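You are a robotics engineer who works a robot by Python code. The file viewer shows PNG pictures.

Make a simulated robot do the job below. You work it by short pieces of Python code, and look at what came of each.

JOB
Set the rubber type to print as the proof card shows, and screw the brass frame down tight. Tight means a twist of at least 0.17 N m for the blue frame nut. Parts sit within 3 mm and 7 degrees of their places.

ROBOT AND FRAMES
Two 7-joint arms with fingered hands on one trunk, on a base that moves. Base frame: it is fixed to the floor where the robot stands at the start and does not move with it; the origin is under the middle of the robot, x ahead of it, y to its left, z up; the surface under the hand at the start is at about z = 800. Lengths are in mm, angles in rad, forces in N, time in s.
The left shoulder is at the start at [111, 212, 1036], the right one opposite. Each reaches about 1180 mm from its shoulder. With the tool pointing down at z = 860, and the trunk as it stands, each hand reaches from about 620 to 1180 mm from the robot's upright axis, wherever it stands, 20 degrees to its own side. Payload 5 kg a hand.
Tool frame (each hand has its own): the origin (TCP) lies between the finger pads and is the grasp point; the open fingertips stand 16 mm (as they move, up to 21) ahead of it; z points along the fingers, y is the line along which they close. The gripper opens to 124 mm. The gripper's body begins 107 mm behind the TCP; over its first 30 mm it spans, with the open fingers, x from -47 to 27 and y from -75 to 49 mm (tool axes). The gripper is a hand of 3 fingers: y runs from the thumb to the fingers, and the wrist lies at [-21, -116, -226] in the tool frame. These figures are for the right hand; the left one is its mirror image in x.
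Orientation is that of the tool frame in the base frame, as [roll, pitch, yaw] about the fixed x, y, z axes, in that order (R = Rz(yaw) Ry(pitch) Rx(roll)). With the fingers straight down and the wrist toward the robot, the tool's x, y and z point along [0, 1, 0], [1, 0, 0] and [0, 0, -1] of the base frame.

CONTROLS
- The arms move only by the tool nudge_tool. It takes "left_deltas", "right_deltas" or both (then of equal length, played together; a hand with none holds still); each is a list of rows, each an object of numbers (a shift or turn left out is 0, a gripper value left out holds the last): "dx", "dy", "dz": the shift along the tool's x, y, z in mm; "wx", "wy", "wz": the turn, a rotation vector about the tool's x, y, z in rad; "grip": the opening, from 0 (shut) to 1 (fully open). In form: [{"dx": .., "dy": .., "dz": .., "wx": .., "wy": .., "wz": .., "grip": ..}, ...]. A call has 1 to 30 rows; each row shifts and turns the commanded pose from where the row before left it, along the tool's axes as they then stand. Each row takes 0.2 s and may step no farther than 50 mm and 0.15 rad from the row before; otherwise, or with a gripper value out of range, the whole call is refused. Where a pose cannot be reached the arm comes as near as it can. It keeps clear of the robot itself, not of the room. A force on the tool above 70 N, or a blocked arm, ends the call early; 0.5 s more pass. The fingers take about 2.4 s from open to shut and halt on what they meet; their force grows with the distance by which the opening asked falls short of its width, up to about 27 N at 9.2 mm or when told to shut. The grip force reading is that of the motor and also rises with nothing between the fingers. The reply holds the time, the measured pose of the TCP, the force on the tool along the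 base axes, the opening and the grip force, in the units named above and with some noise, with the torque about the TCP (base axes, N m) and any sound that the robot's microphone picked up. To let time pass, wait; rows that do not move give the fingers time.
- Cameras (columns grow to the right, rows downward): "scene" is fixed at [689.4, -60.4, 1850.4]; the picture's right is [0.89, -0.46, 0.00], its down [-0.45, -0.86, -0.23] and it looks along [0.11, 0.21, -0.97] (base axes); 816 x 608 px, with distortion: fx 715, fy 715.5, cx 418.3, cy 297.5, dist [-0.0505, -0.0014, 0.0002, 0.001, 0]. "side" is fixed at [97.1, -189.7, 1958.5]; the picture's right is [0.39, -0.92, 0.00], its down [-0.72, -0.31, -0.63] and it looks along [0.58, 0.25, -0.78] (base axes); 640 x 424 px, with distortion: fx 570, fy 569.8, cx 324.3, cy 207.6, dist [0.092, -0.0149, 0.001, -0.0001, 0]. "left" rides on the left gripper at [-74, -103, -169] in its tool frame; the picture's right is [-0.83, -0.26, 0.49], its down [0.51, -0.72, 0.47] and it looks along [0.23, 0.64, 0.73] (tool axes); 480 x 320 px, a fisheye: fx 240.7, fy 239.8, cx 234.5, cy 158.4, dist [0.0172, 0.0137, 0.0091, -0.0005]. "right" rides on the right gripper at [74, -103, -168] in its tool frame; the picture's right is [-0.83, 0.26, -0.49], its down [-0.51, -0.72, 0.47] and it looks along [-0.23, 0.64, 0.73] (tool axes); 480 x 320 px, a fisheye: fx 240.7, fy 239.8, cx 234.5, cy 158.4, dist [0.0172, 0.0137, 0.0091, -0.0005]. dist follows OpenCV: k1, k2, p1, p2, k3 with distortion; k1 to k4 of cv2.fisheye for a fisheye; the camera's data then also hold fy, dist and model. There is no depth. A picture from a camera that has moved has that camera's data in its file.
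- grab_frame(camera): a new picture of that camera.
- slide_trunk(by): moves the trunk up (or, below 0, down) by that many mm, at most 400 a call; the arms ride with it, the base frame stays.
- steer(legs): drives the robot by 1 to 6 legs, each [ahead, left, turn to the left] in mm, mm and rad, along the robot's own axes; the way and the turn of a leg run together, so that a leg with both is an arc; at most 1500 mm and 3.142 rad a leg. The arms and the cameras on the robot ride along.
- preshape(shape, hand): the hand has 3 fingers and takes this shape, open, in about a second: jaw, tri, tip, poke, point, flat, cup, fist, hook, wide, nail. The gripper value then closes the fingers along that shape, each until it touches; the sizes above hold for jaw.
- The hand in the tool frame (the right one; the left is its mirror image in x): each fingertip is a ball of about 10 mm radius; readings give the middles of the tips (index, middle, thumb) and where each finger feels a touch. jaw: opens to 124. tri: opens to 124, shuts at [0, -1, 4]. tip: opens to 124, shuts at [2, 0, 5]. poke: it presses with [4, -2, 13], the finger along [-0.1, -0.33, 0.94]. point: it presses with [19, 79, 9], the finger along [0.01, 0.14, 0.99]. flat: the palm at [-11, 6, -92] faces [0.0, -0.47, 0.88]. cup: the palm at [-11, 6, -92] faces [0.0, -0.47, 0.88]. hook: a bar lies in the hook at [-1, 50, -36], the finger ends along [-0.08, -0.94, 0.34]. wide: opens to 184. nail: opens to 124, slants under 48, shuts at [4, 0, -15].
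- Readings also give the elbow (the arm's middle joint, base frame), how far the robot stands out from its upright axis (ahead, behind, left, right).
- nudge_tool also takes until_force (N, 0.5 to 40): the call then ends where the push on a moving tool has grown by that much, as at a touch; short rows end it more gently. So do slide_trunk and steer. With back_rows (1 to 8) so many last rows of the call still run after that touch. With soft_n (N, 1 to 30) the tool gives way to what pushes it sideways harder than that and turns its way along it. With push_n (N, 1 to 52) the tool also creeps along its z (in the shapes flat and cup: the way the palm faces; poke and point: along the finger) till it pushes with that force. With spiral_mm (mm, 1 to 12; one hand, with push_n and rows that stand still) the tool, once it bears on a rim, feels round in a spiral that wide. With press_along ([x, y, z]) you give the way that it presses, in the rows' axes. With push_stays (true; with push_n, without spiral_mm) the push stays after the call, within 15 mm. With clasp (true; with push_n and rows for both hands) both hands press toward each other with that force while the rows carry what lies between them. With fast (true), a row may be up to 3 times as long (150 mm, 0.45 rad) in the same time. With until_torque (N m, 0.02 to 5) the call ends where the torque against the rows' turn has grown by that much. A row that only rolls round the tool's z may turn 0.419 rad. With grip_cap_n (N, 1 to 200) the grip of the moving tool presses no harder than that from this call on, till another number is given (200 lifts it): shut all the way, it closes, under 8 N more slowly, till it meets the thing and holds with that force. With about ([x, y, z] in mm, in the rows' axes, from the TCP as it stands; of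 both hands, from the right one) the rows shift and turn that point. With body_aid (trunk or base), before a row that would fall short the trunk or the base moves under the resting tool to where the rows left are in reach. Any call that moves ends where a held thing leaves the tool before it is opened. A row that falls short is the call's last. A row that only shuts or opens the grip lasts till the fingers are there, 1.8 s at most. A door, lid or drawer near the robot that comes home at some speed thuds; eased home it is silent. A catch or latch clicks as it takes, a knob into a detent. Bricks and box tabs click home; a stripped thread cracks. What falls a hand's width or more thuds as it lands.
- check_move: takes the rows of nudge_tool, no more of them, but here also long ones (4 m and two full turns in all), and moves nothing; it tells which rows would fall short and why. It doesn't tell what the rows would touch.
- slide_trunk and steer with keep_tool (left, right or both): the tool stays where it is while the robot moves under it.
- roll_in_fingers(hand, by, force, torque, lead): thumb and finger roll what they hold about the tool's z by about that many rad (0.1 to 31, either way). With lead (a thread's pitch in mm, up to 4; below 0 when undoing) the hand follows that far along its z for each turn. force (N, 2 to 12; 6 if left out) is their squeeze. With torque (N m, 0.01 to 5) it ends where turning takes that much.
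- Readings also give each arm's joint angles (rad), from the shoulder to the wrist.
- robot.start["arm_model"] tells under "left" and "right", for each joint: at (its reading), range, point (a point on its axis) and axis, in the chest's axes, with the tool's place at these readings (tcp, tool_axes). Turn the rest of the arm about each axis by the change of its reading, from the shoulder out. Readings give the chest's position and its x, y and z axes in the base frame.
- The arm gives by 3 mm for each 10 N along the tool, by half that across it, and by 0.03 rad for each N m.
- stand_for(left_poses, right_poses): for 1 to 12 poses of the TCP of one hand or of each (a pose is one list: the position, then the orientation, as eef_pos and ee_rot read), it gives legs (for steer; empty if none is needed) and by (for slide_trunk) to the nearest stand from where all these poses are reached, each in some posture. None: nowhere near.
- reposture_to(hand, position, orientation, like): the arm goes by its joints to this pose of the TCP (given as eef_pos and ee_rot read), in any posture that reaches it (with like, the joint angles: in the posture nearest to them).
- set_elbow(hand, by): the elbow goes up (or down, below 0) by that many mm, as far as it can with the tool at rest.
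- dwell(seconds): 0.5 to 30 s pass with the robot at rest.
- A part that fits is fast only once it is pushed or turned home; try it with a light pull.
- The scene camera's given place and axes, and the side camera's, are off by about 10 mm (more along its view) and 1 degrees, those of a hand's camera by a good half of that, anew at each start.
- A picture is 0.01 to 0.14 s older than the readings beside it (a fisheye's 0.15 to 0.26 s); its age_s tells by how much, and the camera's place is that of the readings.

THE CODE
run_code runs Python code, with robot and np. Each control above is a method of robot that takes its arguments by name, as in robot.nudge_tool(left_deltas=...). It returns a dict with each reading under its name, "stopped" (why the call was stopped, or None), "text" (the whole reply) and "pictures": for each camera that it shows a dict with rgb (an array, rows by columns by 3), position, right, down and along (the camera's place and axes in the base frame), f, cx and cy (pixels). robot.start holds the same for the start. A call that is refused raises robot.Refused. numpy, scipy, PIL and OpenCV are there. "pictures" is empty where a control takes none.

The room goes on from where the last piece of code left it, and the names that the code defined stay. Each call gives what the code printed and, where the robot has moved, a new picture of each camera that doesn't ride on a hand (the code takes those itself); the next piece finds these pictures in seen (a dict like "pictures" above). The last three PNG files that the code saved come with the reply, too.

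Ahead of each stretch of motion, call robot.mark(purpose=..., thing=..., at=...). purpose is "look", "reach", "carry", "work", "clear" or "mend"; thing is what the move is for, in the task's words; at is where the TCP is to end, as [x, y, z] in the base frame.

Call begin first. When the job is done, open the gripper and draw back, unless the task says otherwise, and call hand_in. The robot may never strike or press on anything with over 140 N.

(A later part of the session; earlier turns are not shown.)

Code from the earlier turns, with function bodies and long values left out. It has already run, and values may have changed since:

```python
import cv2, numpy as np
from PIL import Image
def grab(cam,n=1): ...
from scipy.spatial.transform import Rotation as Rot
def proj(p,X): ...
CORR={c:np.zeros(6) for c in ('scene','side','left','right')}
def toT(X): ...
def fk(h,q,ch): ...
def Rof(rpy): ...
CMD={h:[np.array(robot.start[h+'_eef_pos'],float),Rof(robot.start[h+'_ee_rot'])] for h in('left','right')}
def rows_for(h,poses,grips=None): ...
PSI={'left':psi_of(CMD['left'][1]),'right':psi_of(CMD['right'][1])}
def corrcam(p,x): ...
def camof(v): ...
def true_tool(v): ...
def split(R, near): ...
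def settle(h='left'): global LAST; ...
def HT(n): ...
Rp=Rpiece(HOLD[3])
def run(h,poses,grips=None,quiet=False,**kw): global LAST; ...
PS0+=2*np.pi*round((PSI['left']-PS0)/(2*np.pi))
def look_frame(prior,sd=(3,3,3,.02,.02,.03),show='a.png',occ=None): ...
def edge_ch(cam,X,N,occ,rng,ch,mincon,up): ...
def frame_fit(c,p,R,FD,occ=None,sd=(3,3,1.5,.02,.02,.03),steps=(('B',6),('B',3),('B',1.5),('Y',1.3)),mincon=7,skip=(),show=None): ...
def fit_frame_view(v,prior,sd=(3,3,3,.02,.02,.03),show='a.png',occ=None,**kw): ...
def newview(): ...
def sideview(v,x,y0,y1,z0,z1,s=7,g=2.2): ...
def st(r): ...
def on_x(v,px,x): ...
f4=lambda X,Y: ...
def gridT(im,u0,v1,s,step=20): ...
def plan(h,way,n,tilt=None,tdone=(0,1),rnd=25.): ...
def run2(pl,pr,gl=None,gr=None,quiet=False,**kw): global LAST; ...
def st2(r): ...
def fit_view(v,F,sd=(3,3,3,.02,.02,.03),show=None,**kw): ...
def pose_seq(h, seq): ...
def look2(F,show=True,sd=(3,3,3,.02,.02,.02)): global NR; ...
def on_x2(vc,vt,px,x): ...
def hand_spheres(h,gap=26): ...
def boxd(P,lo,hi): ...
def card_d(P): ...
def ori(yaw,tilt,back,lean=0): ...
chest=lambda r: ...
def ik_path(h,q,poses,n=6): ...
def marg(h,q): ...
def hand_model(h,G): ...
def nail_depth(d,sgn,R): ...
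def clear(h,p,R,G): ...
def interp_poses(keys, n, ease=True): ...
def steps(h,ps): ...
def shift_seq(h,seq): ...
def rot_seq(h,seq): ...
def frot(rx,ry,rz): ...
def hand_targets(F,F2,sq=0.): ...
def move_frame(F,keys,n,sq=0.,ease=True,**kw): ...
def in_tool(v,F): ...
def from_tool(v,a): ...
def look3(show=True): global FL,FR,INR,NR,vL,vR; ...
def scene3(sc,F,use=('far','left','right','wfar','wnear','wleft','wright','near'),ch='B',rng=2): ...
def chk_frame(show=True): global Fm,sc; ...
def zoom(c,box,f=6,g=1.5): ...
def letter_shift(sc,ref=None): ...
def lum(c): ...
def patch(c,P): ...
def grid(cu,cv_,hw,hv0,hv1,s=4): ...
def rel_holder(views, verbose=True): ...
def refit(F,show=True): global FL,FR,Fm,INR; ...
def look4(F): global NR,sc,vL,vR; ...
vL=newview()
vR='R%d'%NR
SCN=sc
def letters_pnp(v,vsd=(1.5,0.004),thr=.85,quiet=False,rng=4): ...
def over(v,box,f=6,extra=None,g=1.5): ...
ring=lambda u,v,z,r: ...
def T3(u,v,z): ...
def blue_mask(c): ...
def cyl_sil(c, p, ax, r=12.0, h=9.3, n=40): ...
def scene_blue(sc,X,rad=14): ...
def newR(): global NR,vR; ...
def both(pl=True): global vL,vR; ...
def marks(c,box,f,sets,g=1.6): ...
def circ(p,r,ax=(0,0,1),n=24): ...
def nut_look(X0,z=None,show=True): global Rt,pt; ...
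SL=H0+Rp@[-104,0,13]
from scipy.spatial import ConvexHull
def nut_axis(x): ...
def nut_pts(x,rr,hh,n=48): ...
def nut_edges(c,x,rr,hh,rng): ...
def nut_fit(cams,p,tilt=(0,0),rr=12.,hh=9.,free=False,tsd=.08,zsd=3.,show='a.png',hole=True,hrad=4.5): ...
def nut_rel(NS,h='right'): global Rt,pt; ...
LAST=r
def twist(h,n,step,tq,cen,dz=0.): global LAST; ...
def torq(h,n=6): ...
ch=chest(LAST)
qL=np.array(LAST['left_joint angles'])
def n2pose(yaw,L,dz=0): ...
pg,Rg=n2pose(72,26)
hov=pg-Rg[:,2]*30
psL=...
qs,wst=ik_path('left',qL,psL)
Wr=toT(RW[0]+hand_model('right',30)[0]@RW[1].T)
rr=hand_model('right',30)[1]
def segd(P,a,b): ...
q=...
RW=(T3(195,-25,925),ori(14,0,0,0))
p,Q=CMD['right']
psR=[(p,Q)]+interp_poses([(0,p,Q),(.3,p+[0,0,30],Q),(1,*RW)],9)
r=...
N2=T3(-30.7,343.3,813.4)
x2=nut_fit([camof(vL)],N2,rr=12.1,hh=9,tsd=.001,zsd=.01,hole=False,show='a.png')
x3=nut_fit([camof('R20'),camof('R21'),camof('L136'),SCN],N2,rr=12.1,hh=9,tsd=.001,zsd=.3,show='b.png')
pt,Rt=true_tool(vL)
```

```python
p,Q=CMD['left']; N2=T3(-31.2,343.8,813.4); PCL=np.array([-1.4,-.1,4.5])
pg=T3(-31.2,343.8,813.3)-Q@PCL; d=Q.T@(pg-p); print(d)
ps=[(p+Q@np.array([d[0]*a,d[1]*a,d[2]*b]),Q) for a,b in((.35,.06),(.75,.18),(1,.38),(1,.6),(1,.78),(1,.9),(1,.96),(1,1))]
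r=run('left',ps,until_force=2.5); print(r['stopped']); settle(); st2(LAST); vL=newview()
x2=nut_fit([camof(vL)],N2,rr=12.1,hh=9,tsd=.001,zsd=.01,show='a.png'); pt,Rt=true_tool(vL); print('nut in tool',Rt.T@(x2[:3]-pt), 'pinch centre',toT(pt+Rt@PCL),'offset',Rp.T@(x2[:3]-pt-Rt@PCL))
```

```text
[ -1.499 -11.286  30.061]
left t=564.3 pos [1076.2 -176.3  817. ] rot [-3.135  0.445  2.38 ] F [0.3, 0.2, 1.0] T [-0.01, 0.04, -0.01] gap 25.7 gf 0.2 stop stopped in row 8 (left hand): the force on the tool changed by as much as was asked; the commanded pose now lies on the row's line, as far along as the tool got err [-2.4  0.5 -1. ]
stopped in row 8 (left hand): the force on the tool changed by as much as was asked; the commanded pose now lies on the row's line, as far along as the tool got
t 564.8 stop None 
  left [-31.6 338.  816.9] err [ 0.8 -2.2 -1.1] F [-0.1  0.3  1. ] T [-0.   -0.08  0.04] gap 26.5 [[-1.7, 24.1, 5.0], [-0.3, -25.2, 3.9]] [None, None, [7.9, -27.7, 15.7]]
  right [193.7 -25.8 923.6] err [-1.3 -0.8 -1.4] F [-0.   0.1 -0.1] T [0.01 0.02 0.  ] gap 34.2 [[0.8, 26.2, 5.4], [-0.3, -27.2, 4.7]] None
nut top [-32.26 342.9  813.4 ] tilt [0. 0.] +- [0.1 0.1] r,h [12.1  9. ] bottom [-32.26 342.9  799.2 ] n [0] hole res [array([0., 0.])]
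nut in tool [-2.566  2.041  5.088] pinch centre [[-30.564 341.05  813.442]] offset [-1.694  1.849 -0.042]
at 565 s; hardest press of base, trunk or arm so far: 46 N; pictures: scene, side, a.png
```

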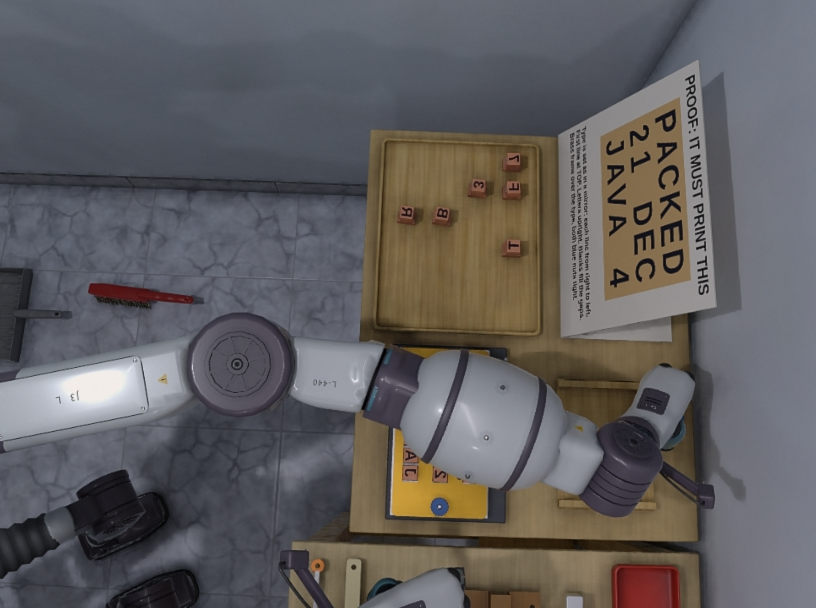

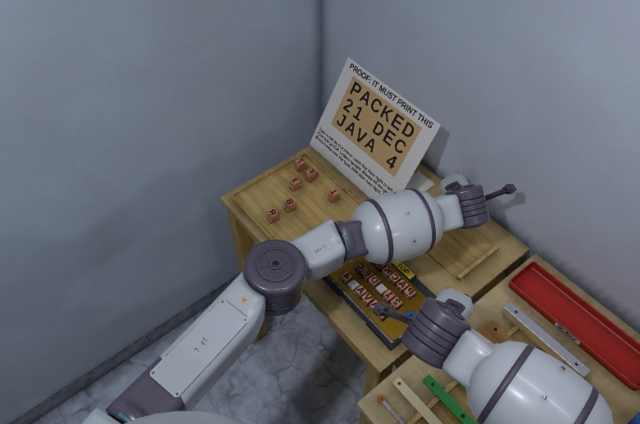

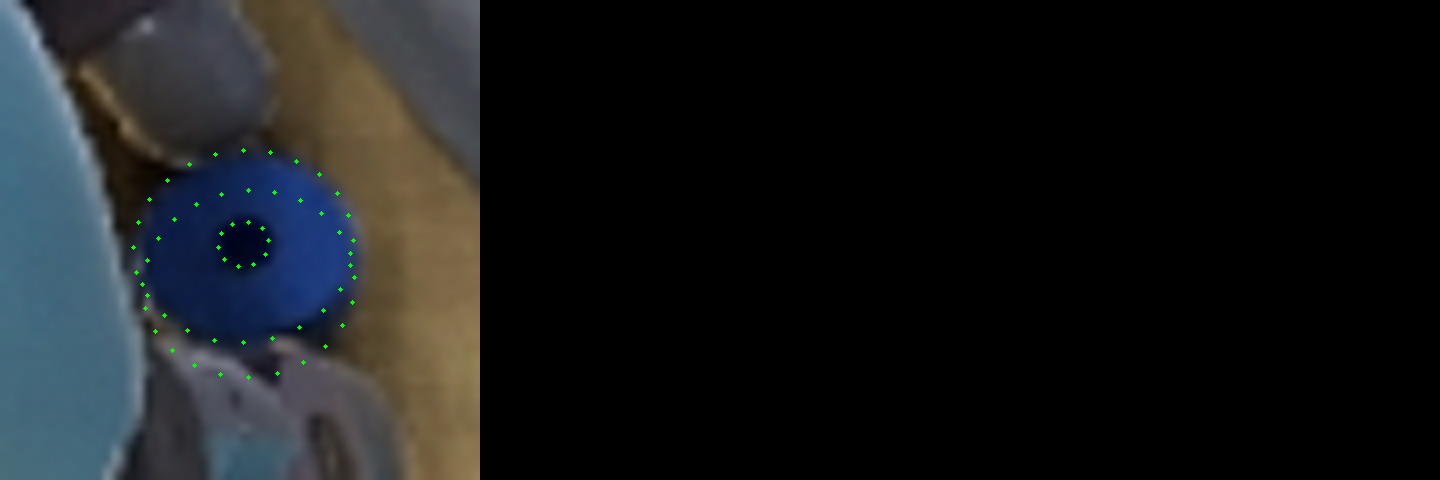

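```python
ps=shift_seq('left',[(-1.5,1.4,0)]*3)
r=run('left',ps,[.19,.10,.10],grip_cap_n=9); print(r['stopped']); settle(); st2(LAST); vL=newview(); print(LAST['left_finger_force'])
x2=nut_fit([camof(vL)],N2,rr=12.1,hh=9,tsd=.001,zsd=.01,show='a.png'); pt,Rt=true_tool(vL); NIL=Rt.T@(x2[:3]-pt); AXL=Rt.T@[0,0,1.]; print('nut in tool',NIL,AXL,'offset',Rp.T@(x2[:3]-pt-Rt@PCL)); vG=vL
```

```text
left t=565.9 pos [1079.2 -175.5  816.3] rot [-3.137  0.445  2.379] F [-0.1, 0.4, 1.0] T [0.04, 0.03, 0.01] gap 22.3 gf 3.8 stop None err [-1.3  0.6 -1.7]
None
t 566.4 stop None 
  left [-33.9 340.1 816.4] err [-0.  -1.5 -1.6] F [-0.4 -0.1  1.1] T [-0.01  0.   -0.02] gap 22.1 [[-1.5, 19.4, 4.2], [-0.4, -20.4, 3.1]] [[-1.2, 12.1, 5.5], None, [-0.6, -13.9, 6.9]]
  right [193.6 -25.8 923.6] err [-1.4 -0.8 -1.4] F [-0.2 -0.2  0.6] T [-0.01  0.02  0.  ] gap 34.2 [[0.8, 26.2, 5.4], [-0.3, -27.2, 4.7]] None
3.7
nut top [-33.21 344.49 813.4 ] tilt [0. 0.] +- [0.1 0.1] r,h [12.1  9. ] bottom [-33.21 344.49 799.2 ] n [0] hole res [array([0.  , 0.01])]
nut in tool [-2.715  0.585  4.616] [-0.43  -0.004 -0.903] offset [-0.316  1.379  0.459]
at 566 s; hardest press of base, trunk or arm so far: 46 N; pictures: scene, side, a.png
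```

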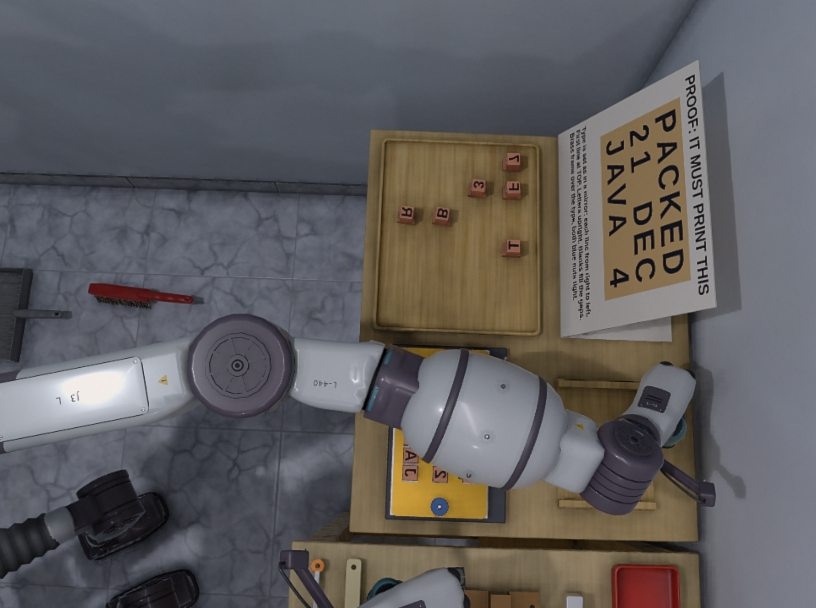

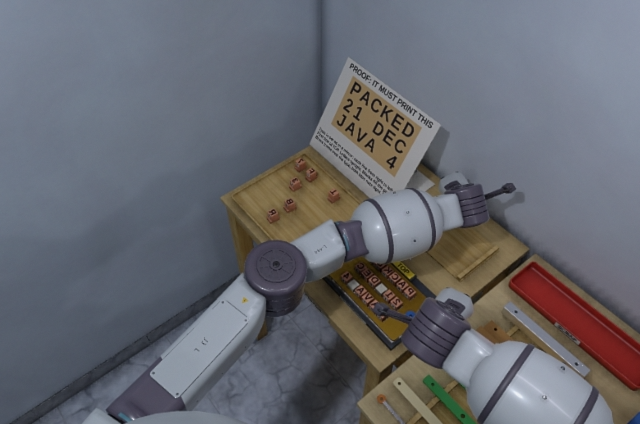

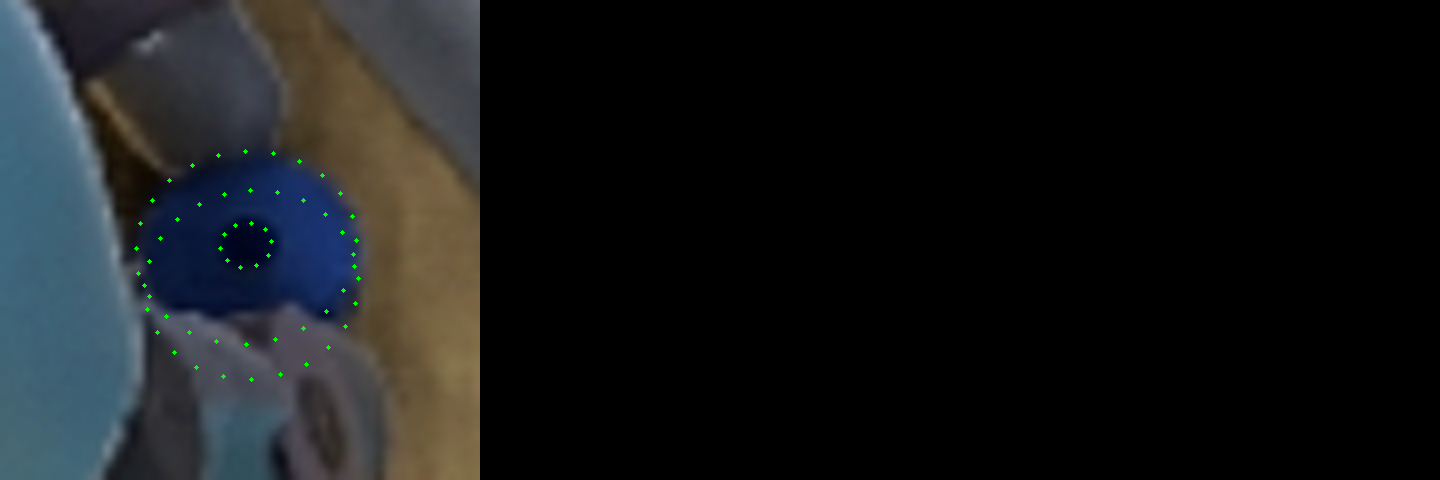

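```python
r=run('left',shift_seq('left',[(0,0,0)]),[0.],grip_cap_n=8); print(r['stopped'],r['left_finger_force'],r['left_finger_gap'],r.get('left_touch'))
if r['left_finger_gap']>19:
    robot.mark(purpose='carry',thing='blue frame nut',at=[float(x) for x in SL+[0,0,14]])
    r=run('left',shift_seq('left',[(0,0,3),(0,-1,9),(0,-4,17)]))
settle(); st2(LAST); vL=newview(); print(LAST['left_finger_force']); pt,Rt=true_tool(vL)
x2=nut_fit([camof(vL)],pt+Rt@NIL,rr=12.1,hh=9,tsd=.1,zsd=.5,show='a.png'); print(Rt.T@(x2[:3]-pt))
```

```text
left t=566.8 pos [1079.2 -175.4  816.4] rot [-3.137  0.445  2.379] F [0.1, 0.9, 0.6] T [0.03, -0.02, -0.01] gap 22.1 gf 3.4 stop None err [-1.3  0.7 -1.6]
None 3.4 22.1 [[-0.9, 12.0, 5.2], None, [-0.9, -13.7, 7.0]]
left t=568.0 pos [1075.4 -172.8  835. ] rot [-3.137  0.445  2.379] F [0.9, 0.5, -0.8] T [-0.02, 0.01, 0.0] gap 22.0 gf 3.6 stop None err [-1.6  1.5  0. ]
t 568.5 stop None 
  left [-34.3 335.5 835. ] err [-0.4 -2.1  0. ] F [-0.2  0.2 -0.3] T [0.   0.01 0.02] gap 22.0 [[-1.5, 19.4, 4.2], [-0.4, -20.4, 3.1]] [[-1.1, 12.0, 4.8], None, [-1.6, -12.8, 5.6]]
  right [193.6 -25.6 923.5] err [-1.4 -0.6 -1.5] F [-0.   0.2 -0. ] T [0.02 0.01 0.01] gap 34.2 [[0.8, 26.2, 5.4], [-0.3, -27.2, 4.7]] None
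3.8
nut top [-33.58 339.74 831.96] tilt [ 4.9 -8.2] +- [5.6 3.3] r,h [12.1  9. ] bottom [-31.56 340.94 817.96] n [6] hole res [array([0.08, 0.02])]
[-2.595  0.52   4.598]
at 568 s; hardest press of base, trunk or arm so far: 46 N; pictures: scene, side, a.png
```

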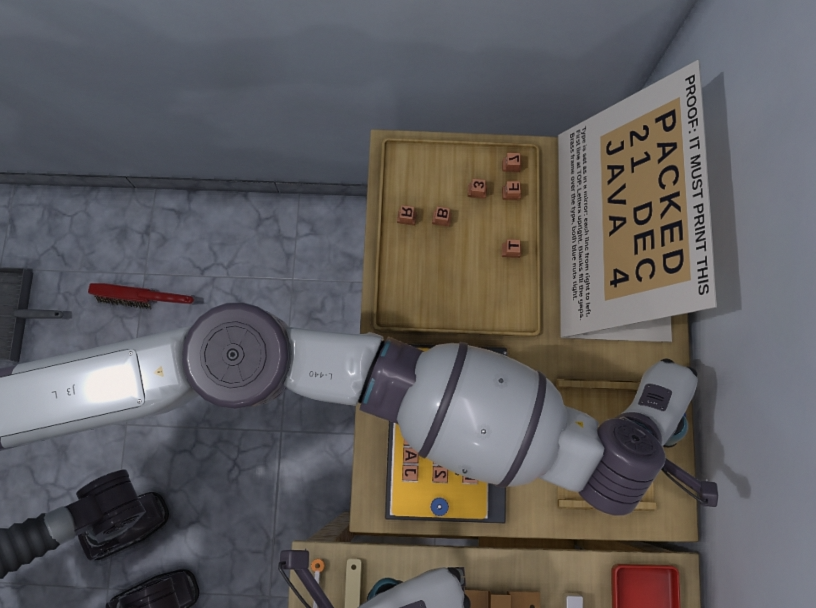

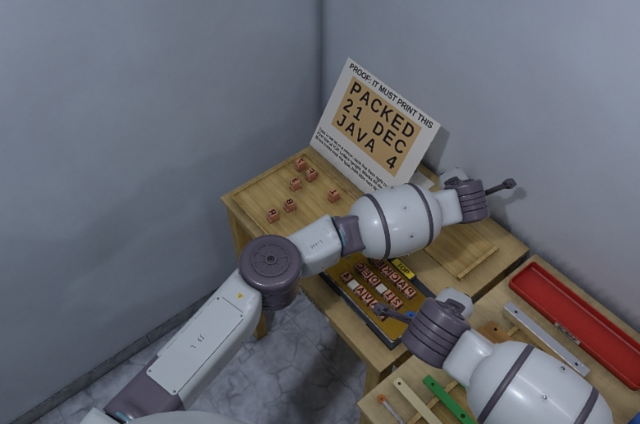

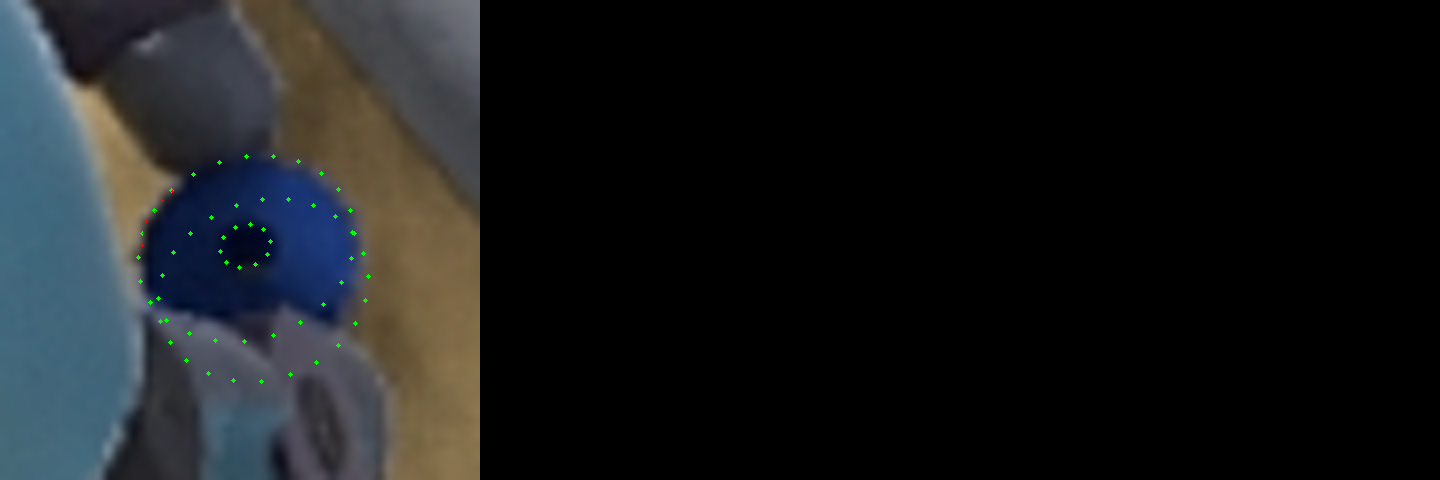

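```python
p,Q=CMD['left']; NIL=np.array([-2.6,.5,4.6]); yaw0=np.degrees(split(Q,PSI['left'])[0]-PS0); print(yaw0)
RZ=lambda deg:Rot.from_rotvec([0,0,np.radians(deg)]).as_matrix()
Qs=RZ(14-yaw0)@Q; at=lambda u,v,z,R:T3(u,v,z)-R@NIL
keys=[(0,p,Q),(.25,at(-52,250,858,RZ(-5)@Q),RZ(-5)@Q),(.55,at(-92,120,866,RZ(-30)@Q),RZ(-30)@Q),(.85,at(-104,12,865,RZ(3)@Qs),RZ(3)@Qs),(1,at(-104,0,855.5,Qs),Qs)]
psL=interp_poses(keys,22); print(steps('left',psL)); ch=chest(LAST)
qs,wst=ik_path('left',np.array(LAST['left_joint angles']),psL); print(wst)
for k,((p_,R_),q) in enumerate(zip(psL,qs)):
    if k%2==0 and k<20: continue
    cl,W,K=clear('left',p_,R_,22); r_=hand_model('left',22)[1]
    print(k,toT(p_+R_@NIL)[0].round(0),{a:int(b) for a,b in cl.items() if b<60},'type',int((boxd(W,(-72,-54,800),(72,54,842))-r_).min()),'marg',marg('left',q).min().round(2),int(marg('left',q).argmin()),'nut axis',(Rp.T@R_@AXL).round(3),fk('left',q,ch)[2][3].round(0))
print(robot.check_move(left_deltas=rows_for('left',psL))['text'][:300])
```

```text
73.91417159442442
(np.float64(23.6), np.float64(0.093))
0
1 [-37. 321. 840.] {'card': 39, 'wall': 36, 'table': 27} type 161 marg 0.36 1 nut axis [ 0. -0.  1.] [ 586.  154. 1055.]
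3 [-44. 285. 852.] {'card': 31, 'table': 39} type 154 marg 0.47 1 nut axis [-0. -0.  1.] [ 589.  210. 1067.]
5 [-53. 247. 858.] {'card': 35, 'table': 45} type 146 marg 0.58 1 nut axis [ 0. -0.  1.] [ 586.  263. 1076.]
7 [-66. 204. 862.] {'card': 32, 'table': 49} type 111 marg 0.61 0 nut axis [-0. -0.  1.] [ 574.  325. 1080.]
9 [-81. 160. 865.] {'card': 48, 'table': 52, 'hold': 52} type 73 marg 0.61 0 nut axis [ 0. -0.  1.] [ 554.  388. 1080.]
11 [-92. 118. 866.] {'table': 53, 'tray': 58, 'hold': 30} type 38 marg 0.61 0 nut axis [-0.  0.  1.] [ 531.  439. 1077.]
13 [-99.  76. 866.] {'table': 53, 'tray': 57, 'hold': 29} type 15 marg 0.61 0 nut axis [0. 0. 1.] [ 504.  482. 1074.]
15 [-102.   36.  866.] {'table': 53, 'tray': 53, 'hold': 29} type 20 marg 0.62 0 nut axis [-0.  0.  1.] [ 479.  516. 1070.]
17 [-104.   12.  865.] {'table': 52, 'tray': 50, 'hold': 28} type 23 marg 0.62 0 nut axis [-0.  0.  1.] [ 464.  534. 1066.]
19 [-104.    2.  860.] {'table': 47, 'tray': 46, 'hold': 23} type 21 marg 0.63 0 nut axis [-0.  0.  1.] [ 459.  540. 1063.]
20 [-104.    0.  857.] {'table': 44, 'tray': 44, 'hold': 20} type 19 marg 0.64 0 nut axis [-0.  0.  1.] [ 458.  541. 1061.]
21 [-104.    0.  856.] {'table': 42, 'tray': 43, 'hold': 19} type 19 marg 0.64 0 nut axis [-0.  0.  1.] [ 458.  541. 1060.]
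every row is in reach
left fingertips at the last pose, as now bent (base frame): [[829.0, 41.0, 854.0], [817.0, 90.0, 911.0], [790.0, 54.0, 855.0]]
at 568 s; hardest press of base, trunk or arm so far: 46 N; pictures: scene, side
```

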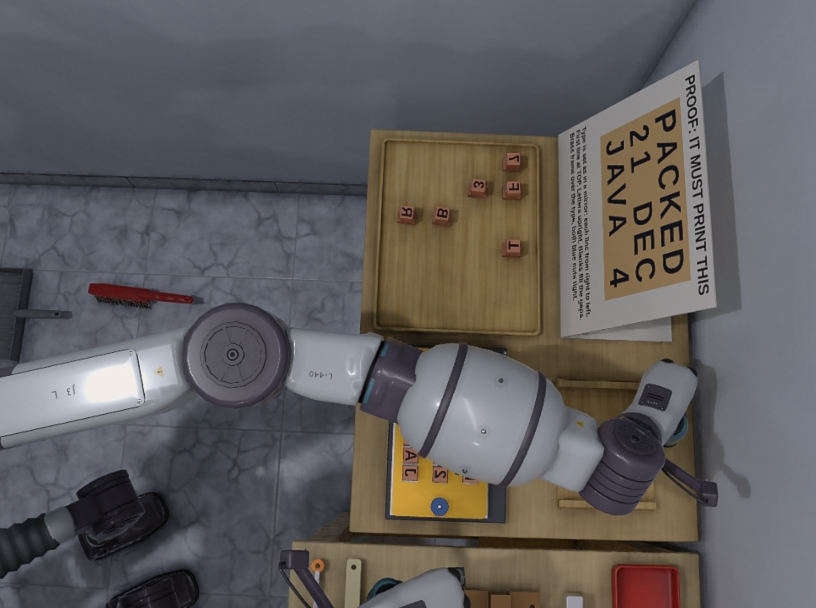

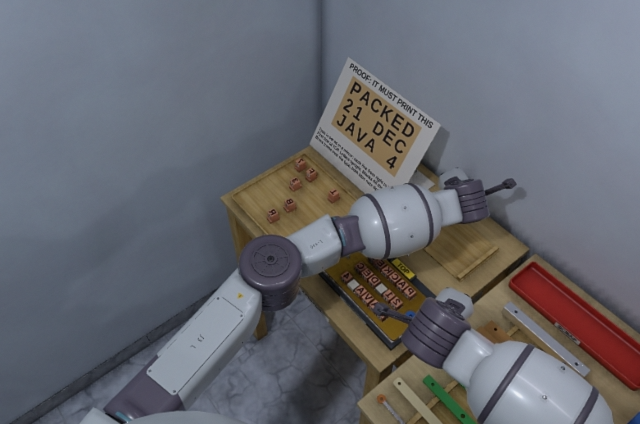

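```python
r=run('left',psL); PSI['left']=PS0+np.radians(14); print(r['stopped'],'leant' in r['text'],r['left_elbow'],r['left_joint angles'])
settle(); st2(LAST); both(); pt,Rt=true_tool(vL); print(toT(pt+Rt@NIL),Rp.T@Rt@AXL,LAST['left_finger_force'])
sc=corrcam(grab('scene',8),CORR['scene'])
x2=nut_fit([camof(vL),camof(vR)],pt+Rt@NIL,rr=12.1,hh=9,tsd=.06,zsd=1,show='a.png'); print(Rt.T@(x2[:3]-pt))
Image.fromarray(zoom(camof(vL),(130,80,370,280),5,1.6)).save('b.png')
```

```text
left t=573.2 pos [810.7  50.7 856.1] rot [-3.133  0.444  1.335] F [0.3, -0.7, 0.3] T [0.0, -0.03, 0.0] gap 21.3 gf 3.1 stop None err [-0.4  1.8 -2.4]
None False [458.2, 542.9, 1041.8] [2.272, 0.836, -1.564, 1.836, 1.375, -0.857, 0.993]
t 573.7 stop None 
  left [-109.5   -2.6  856.1] err [-1.4 -1.1 -2.4] F [-0.2  0.2 -0.3] T [ 0.01  0.05 -0.01] gap 21.3 [[-1.5, 19.4, 4.2], [-0.4, -20.4, 3.1]] [[-0.3, 12.1, 4.2], None, [-1.5, -12.6, 5.7]]
  right [193.7 -25.7 923.4] err [-1.3 -0.7 -1.6] F [-0.   0.4 -0.2] T [-0.03  0.01  0.03] gap 34.2 [[0.8, 26.2, 5.4], [-0.3, -27.2, 4.7]] None
L153 16 rms 0.11 shift [ 0.1 -0.4  0.9] [-0.02 -0.01 -0.04]
R33 16 rms 0.1 shift [-0.1  0.3  0.6] [-0.09  0.09  0.05]
[[-105.307   -1.565  853.95 ]] [-0.     0.004  1.   ] 3.6
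nut top [-105.04   -1.75  853.31] tilt [-6.   2.1] +- [3.3 1.9] r,h [12.1  9. ] bottom [-105.56   -3.23  839.19] n [15, 2] hole res [array([-0.12,  0.35]), array([ 0.2 , -0.04])]
[-2.517  0.258  5.275]
at 574 s; hardest press of base, trunk or arm so far: 46 N; pictures: scene, side, a.png, b.png
```

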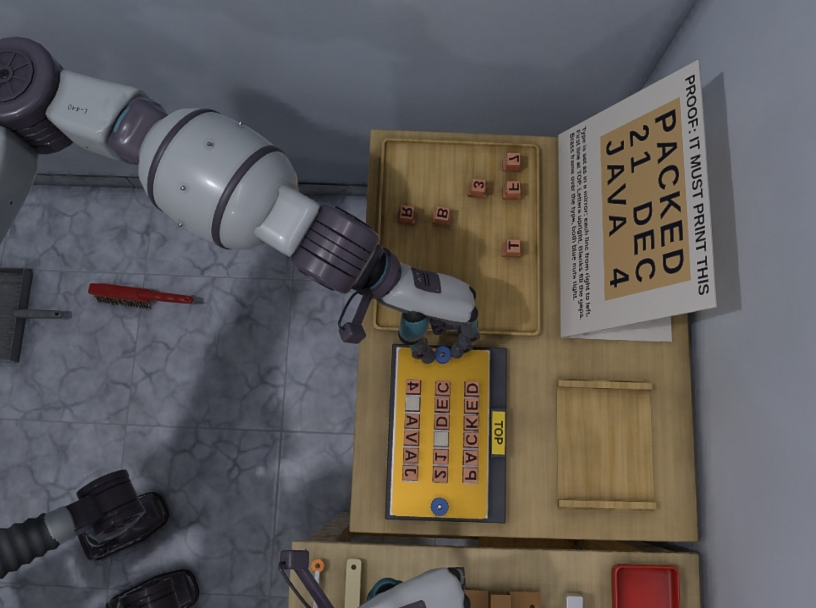

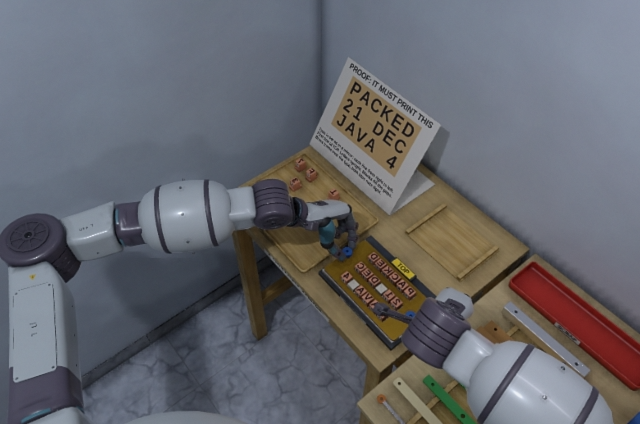

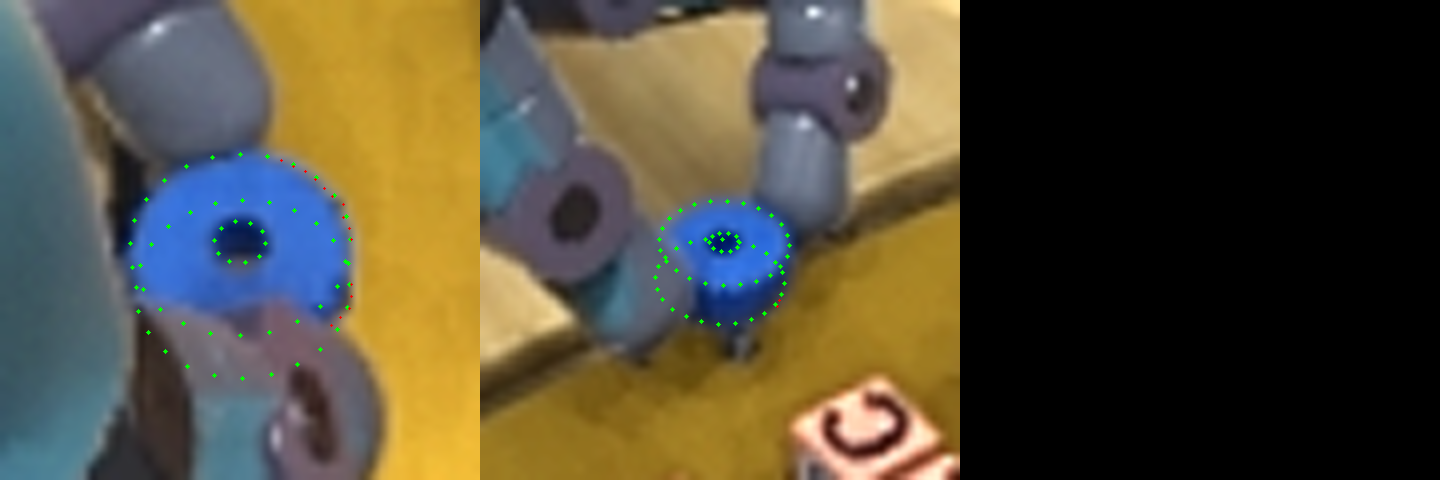

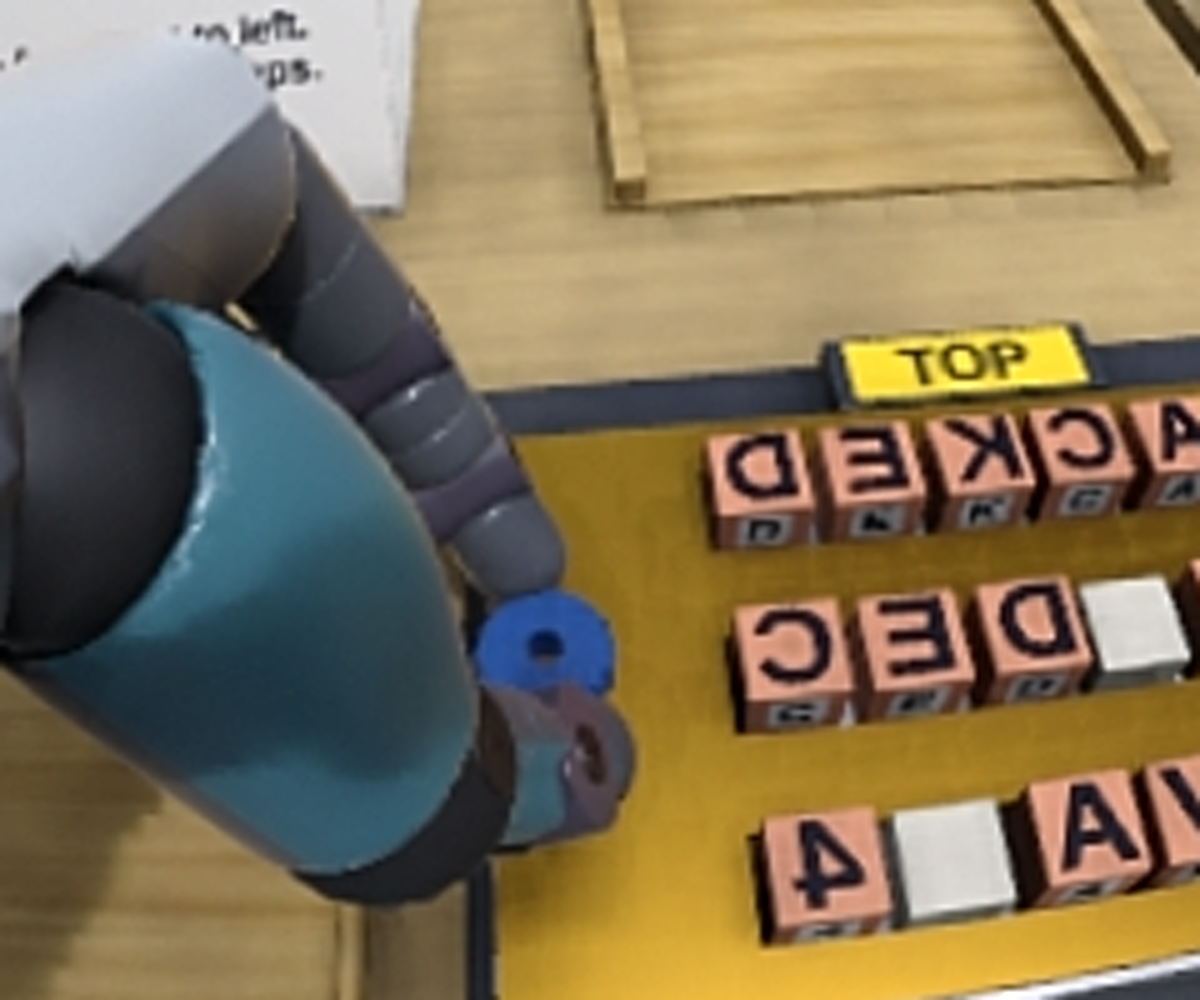

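```python
nut_edges_Y=nut_edges
def nut_edges_R(c,x,rr,hh,rng):
    U=proj(c,nut_pts(x,rr,hh)); hv=ConvexHull(U).vertices; f=c['rgbf'].astype(np.float32); out=[]; s=np.arange(-rng-2,rng+2.01,.125)
    for k,i in enumerate(hv):
        a,b=U[hv[k-1]],U[hv[(k+1)%len(hv)]]; t=(U[i]-a)/np.linalg.norm(U[i]-a)+(b-U[i])/np.linalg.norm(b-U[i]); n=np.array([t[1],-t[0]])/np.linalg.norm(t)
        P=(U[i]+np.outer(s,n)).astype(np.float32); col=cv2.remap(f,P[None,:,0],P[None,:,1],cv2.INTER_CUBIC)[0]; g=col[:,0]
        d=np.gradient(g); d[:16]=0; d[-16:]=0; j=int(d.argmax())
        if j<=16 or j>=len(s)-17: continue
        ins,o=col[j-16],col[j+16]
        if ins[2]>1.3*ins[0] and o[0]>o[2]*1.15 and g[j+12]-g[j-12]>15:
            w=np.clip(d[j-6:j+7]-d[j]*.5,0,None); out.append((i,U[i]+n*(s[j-6:j+7]@w/w.sum()),n))
    return out
nut_edges=nut_edges_R
print('right nut, as a check'); nut_fit([camof(vR),sc,camof('L146')],T3(104,-.2,840.2),rr=12.1,hh=9,tsd=.1,zsd=1,show='b.png',hole=[True,False,True],free=True)
x2=nut_fit([camof(vL),camof(vR),sc],x2[:3],rr=12.1,hh=9,tsd=.15,zsd=1,show='a.png',hole=[False,True,True])
x2=nut_fit([camof(vL),camof(vR),sc],x2[:3],rr=12.1,hh=9,tsd=.15,zsd=1,show=None,hole=[True,True,True],free=True)
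ims=[]
for c in(camof(vL),camof(vR),sc):
    q=proj(c,x2[:3])[0].round().astype(int); w=20 if c is not sc else 14; ims.append(cv2.resize(zoom(c,(q[0]-w,q[1]-w,q[0]+w,q[1]+w),12,1.8),(500,500)))
Image.fromarray(np.hstack(ims)).save('c.png'); print(toT(camof(vL)['position']))
```

```text
right nut, as a check
nut top [103.89   0.   840.28] tilt [-2.2 -1.6] +- [1.3 1.1] r,h [11.97  8.98] bottom [104.29  -0.54 826.1 ] n [50, 50, 47] hole res [array([-0.14,  0.29]), array([-0.2 , -1.64]), array([-0.42,  0.13])]
nut top [-105.46   -1.54  852.51] tilt [-2.5 -1. ] +- [1.7 1.2] r,h [12.1  9. ] bottom [-105.2    -2.16  838.33] n [16, 26, 26] hole res [array([-0.53,  0.59]), array([0.2 , 0.17]), array([-0.22, -0.09])]
nut top [-105.35   -1.31  852.33] tilt [-4.2  0.2] +- [1.8 1.4] r,h [12.16  8.79] bottom [-105.4    -2.34  838.17] n [16, 27, 26] hole res [array([-0.41,  0.45]), array([0.37, 0.22]), array([-0.06, -0.  ])]
[[ -97.372 -102.084 1040.311]]
at 574 s; hardest press of base, trunk or arm so far: 46 N; pictures: b.png, a.png, c.png
```

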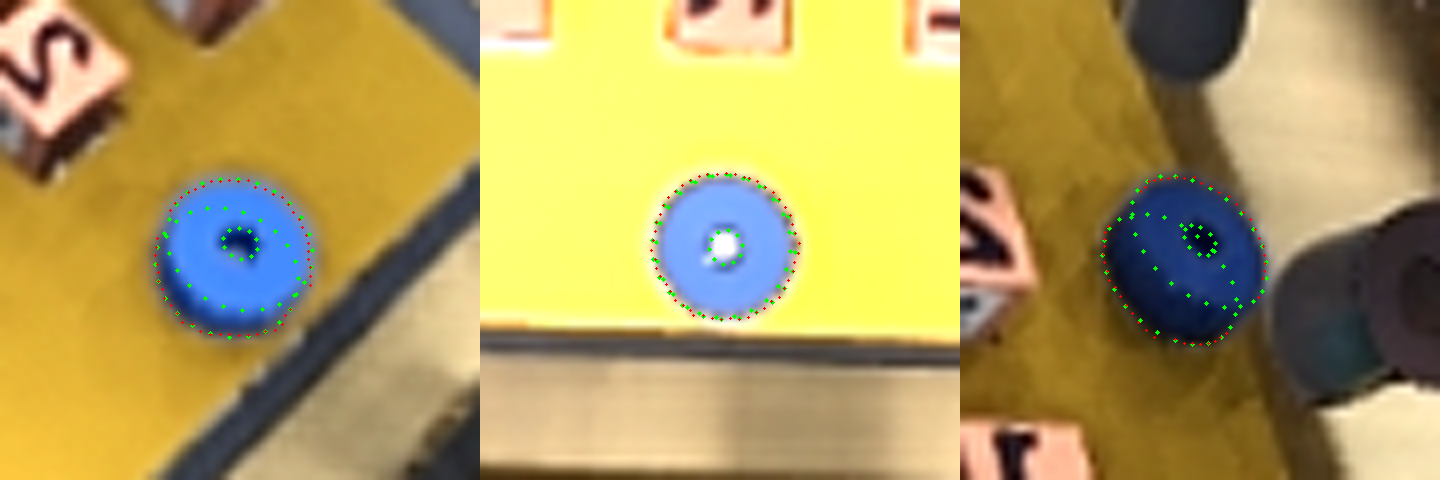

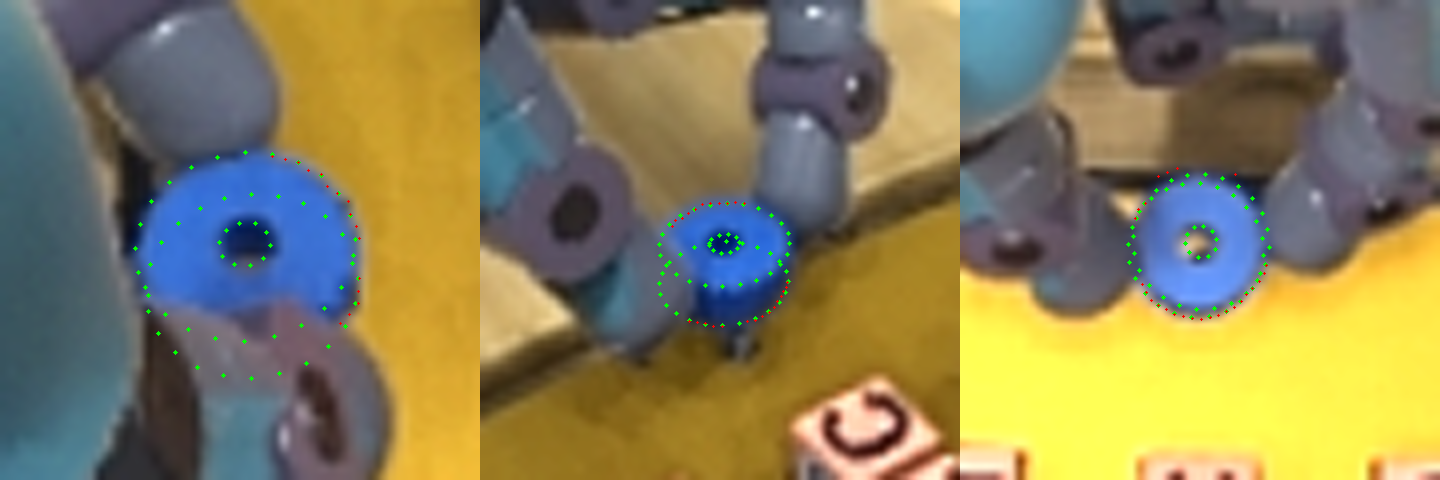

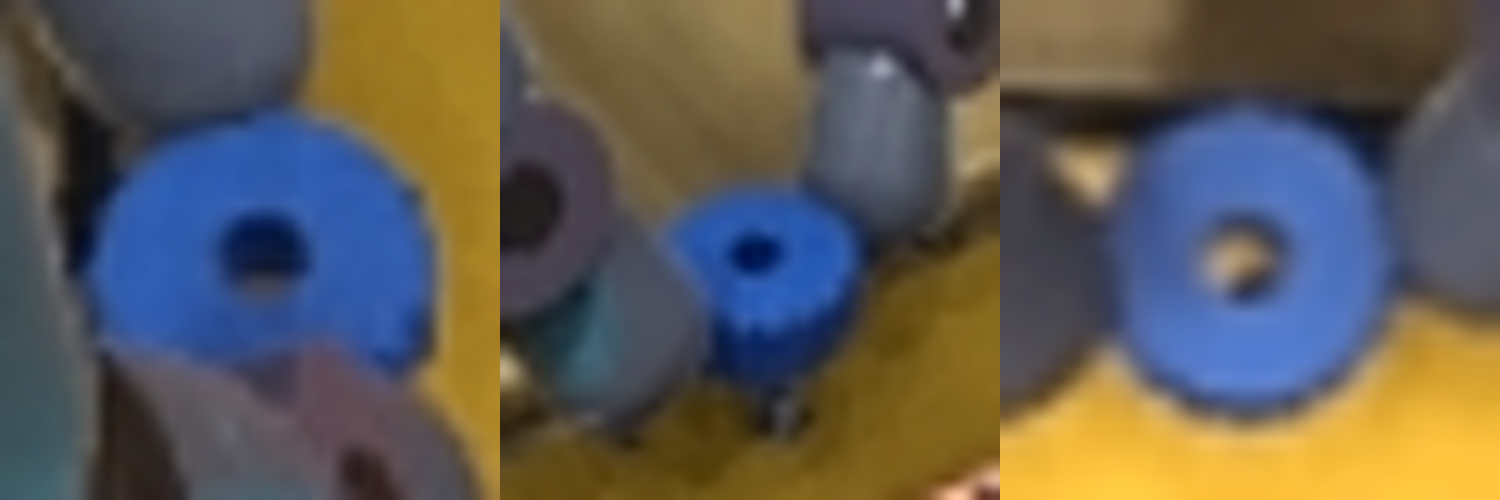

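```python
r=run('left',shift_seq('left',[(.8,.8,-.8),(1.4,1.4,-1.8)]),until_force=1.5); print(r['stopped']); settle(); st2(LAST); both(); sc=corrcam(grab('scene',8),CORR['scene'])
x2=nut_fit([camof(vL),camof(vR),sc],T3(-104,0,850.7),rr=12.1,hh=9,tsd=.05,zsd=1,show='a.png',hole=[False,True,False]); pt,Rt=true_tool(vL); print(toT(pt+Rt@[-2.5,.4,5.6]))
```

```text
left t=574.5 pos [810.7  49.1 854.9] rot [-3.133  0.444  1.335] F [0.8, 0.4, -0.4] T [0.01, 0.0, -0.01] gap 21.3 gf 3.7 stop None err [-1.   2.1 -1.8]
None
t 575.0 stop None 
  left [-108.1   -2.1  854.9] err [-1.4 -2.  -1.8] F [-0.3 -0.2 -0.2] T [ 0.03 -0.01  0.01] gap 21.3 [[-1.5, 19.4, 4.2], [-0.4, -20.4, 3.1]] [[-0.1, 11.8, 4.9], None, [-0.5, -13.6, 5.0]]
  right [193.6 -25.6 923.4] err [-1.4 -0.6 -1.6] F [-0.2 -0.1  0.1] T [-0.02 -0.    0.  ] gap 34.2 [[0.8, 26.2, 5.4], [-0.3, -27.2, 4.7]] None
L154 16 rms 0.12 shift [-0.5  0.1 -0. ] [ 0.04  0.06 -0.04]
R34 16 rms 0.1 shift [-0.   0.1  0.7] [-0.08  0.09  0.04]
nut top [-104.54   -0.58  850.45] tilt [-0.  -1.1] +- [1.6 1.3] r,h [12.1  9. ] bottom [-104.27   -0.59  836.25] n [16, 26, 24] hole res [array([-0.41,  0.65]), array([-0.04,  0.19]), array([-0.4 ,  0.69])]
[[-104.134   -0.498  850.893]]
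at 575 s; hardest press of base, trunk or arm so far: 46 N; pictures: scene, side, a.png
```

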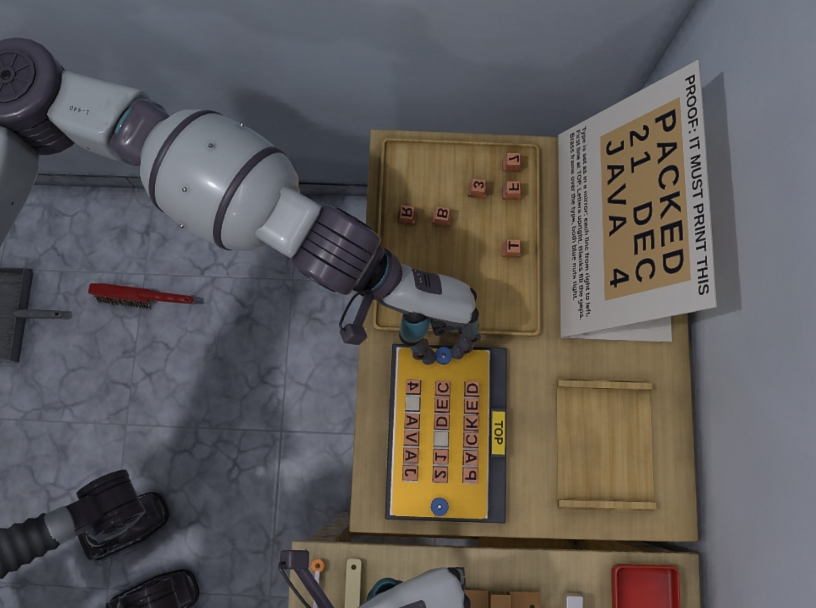

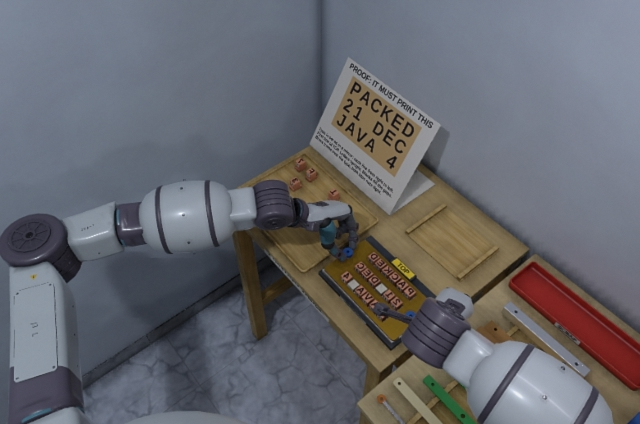

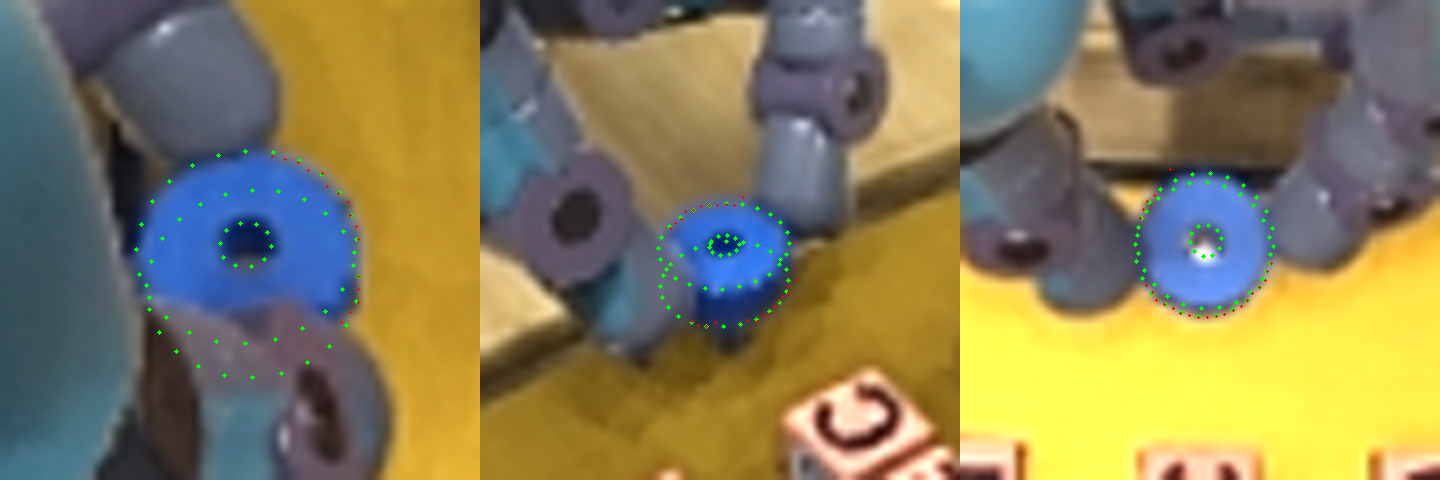

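```python
r=run('left',shift_seq('left',[(.3,.4,-z) for z in(.6,1.6,2.6,3.6,4.6,5.5,6.3,7.)]),until_force=2); print(r['stopped'],r.get('sound')); settle(); st2(LAST); both(); sc=corrcam(grab('scene',8),CORR['scene'])
pt,Rt=true_tool(vL); print(toT(pt+Rt@[-2.5,.4,5.6])); x2=nut_fit([camof(vL),camof(vR),sc],pt+Rt@[-2.5,.4,5.6],rr=12.1,hh=9,tsd=.05,zsd=1,show='a.png',hole=[False,True,False])
```

```text
left t=577.0 pos [810.   47.8 849.6] rot [-3.133  0.444  1.335] F [1.1, -0.6, 0.5] T [0.03, 0.03, -0.01] gap 21.9 gf 3.9 stop stopped in row 7 (left hand): the force on the tool changed by as much as was asked; the commanded pose now lies on the row's line, as far along as the tool got err [-1.9  1.2  0. ]
stopped in row 7 (left hand): the force on the tool changed by as much as was asked; the commanded pose now lies on the row's line, as far along as the tool got None
t 577.5 stop None 
  left [-106.6   -2.   849.8] err [-0.2 -2.3  0.2] F [0.2 0.6 0.8] T [-0.01 -0.02  0.02] gap 21.9 [[-1.5, 19.4, 4.2], [0.4, -19.5, 3.8]] [[-0.1, 12.0, 7.2], None, [0.2, -12.0, 6.5]]
  right [193.7 -25.7 923.5] err [-1.3 -0.7 -1.5] F [-0.1  0.1  0. ] T [-0.   -0.04 -0.02] gap 34.2 [[0.8, 26.2, 5.4], [-0.3, -27.2, 4.7]] None
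L155 16 rms 0.12 shift [-0.9  0.3 -0.1] [-0.03  0.03 -0.05]
R35 16 rms 0.1 shift [-0.   0.2  0.5] [-0.06  0.1   0.04]
[[-103.054   -0.265  845.726]]
nut top [-103.78   -0.23  844.36] tilt [1.6 0.2] +- [1.8 1.3] r,h [12.1  9. ] bottom [-103.84    0.17  830.17] n [15, 27, 25] hole res [array([0.14, 0.86]), array([-0.07,  0.3 ]), array([-0.23,  1.19])]
at 578 s; hardest press of base, trunk or arm so far: 46 N; pictures: scene, side, a.png
```

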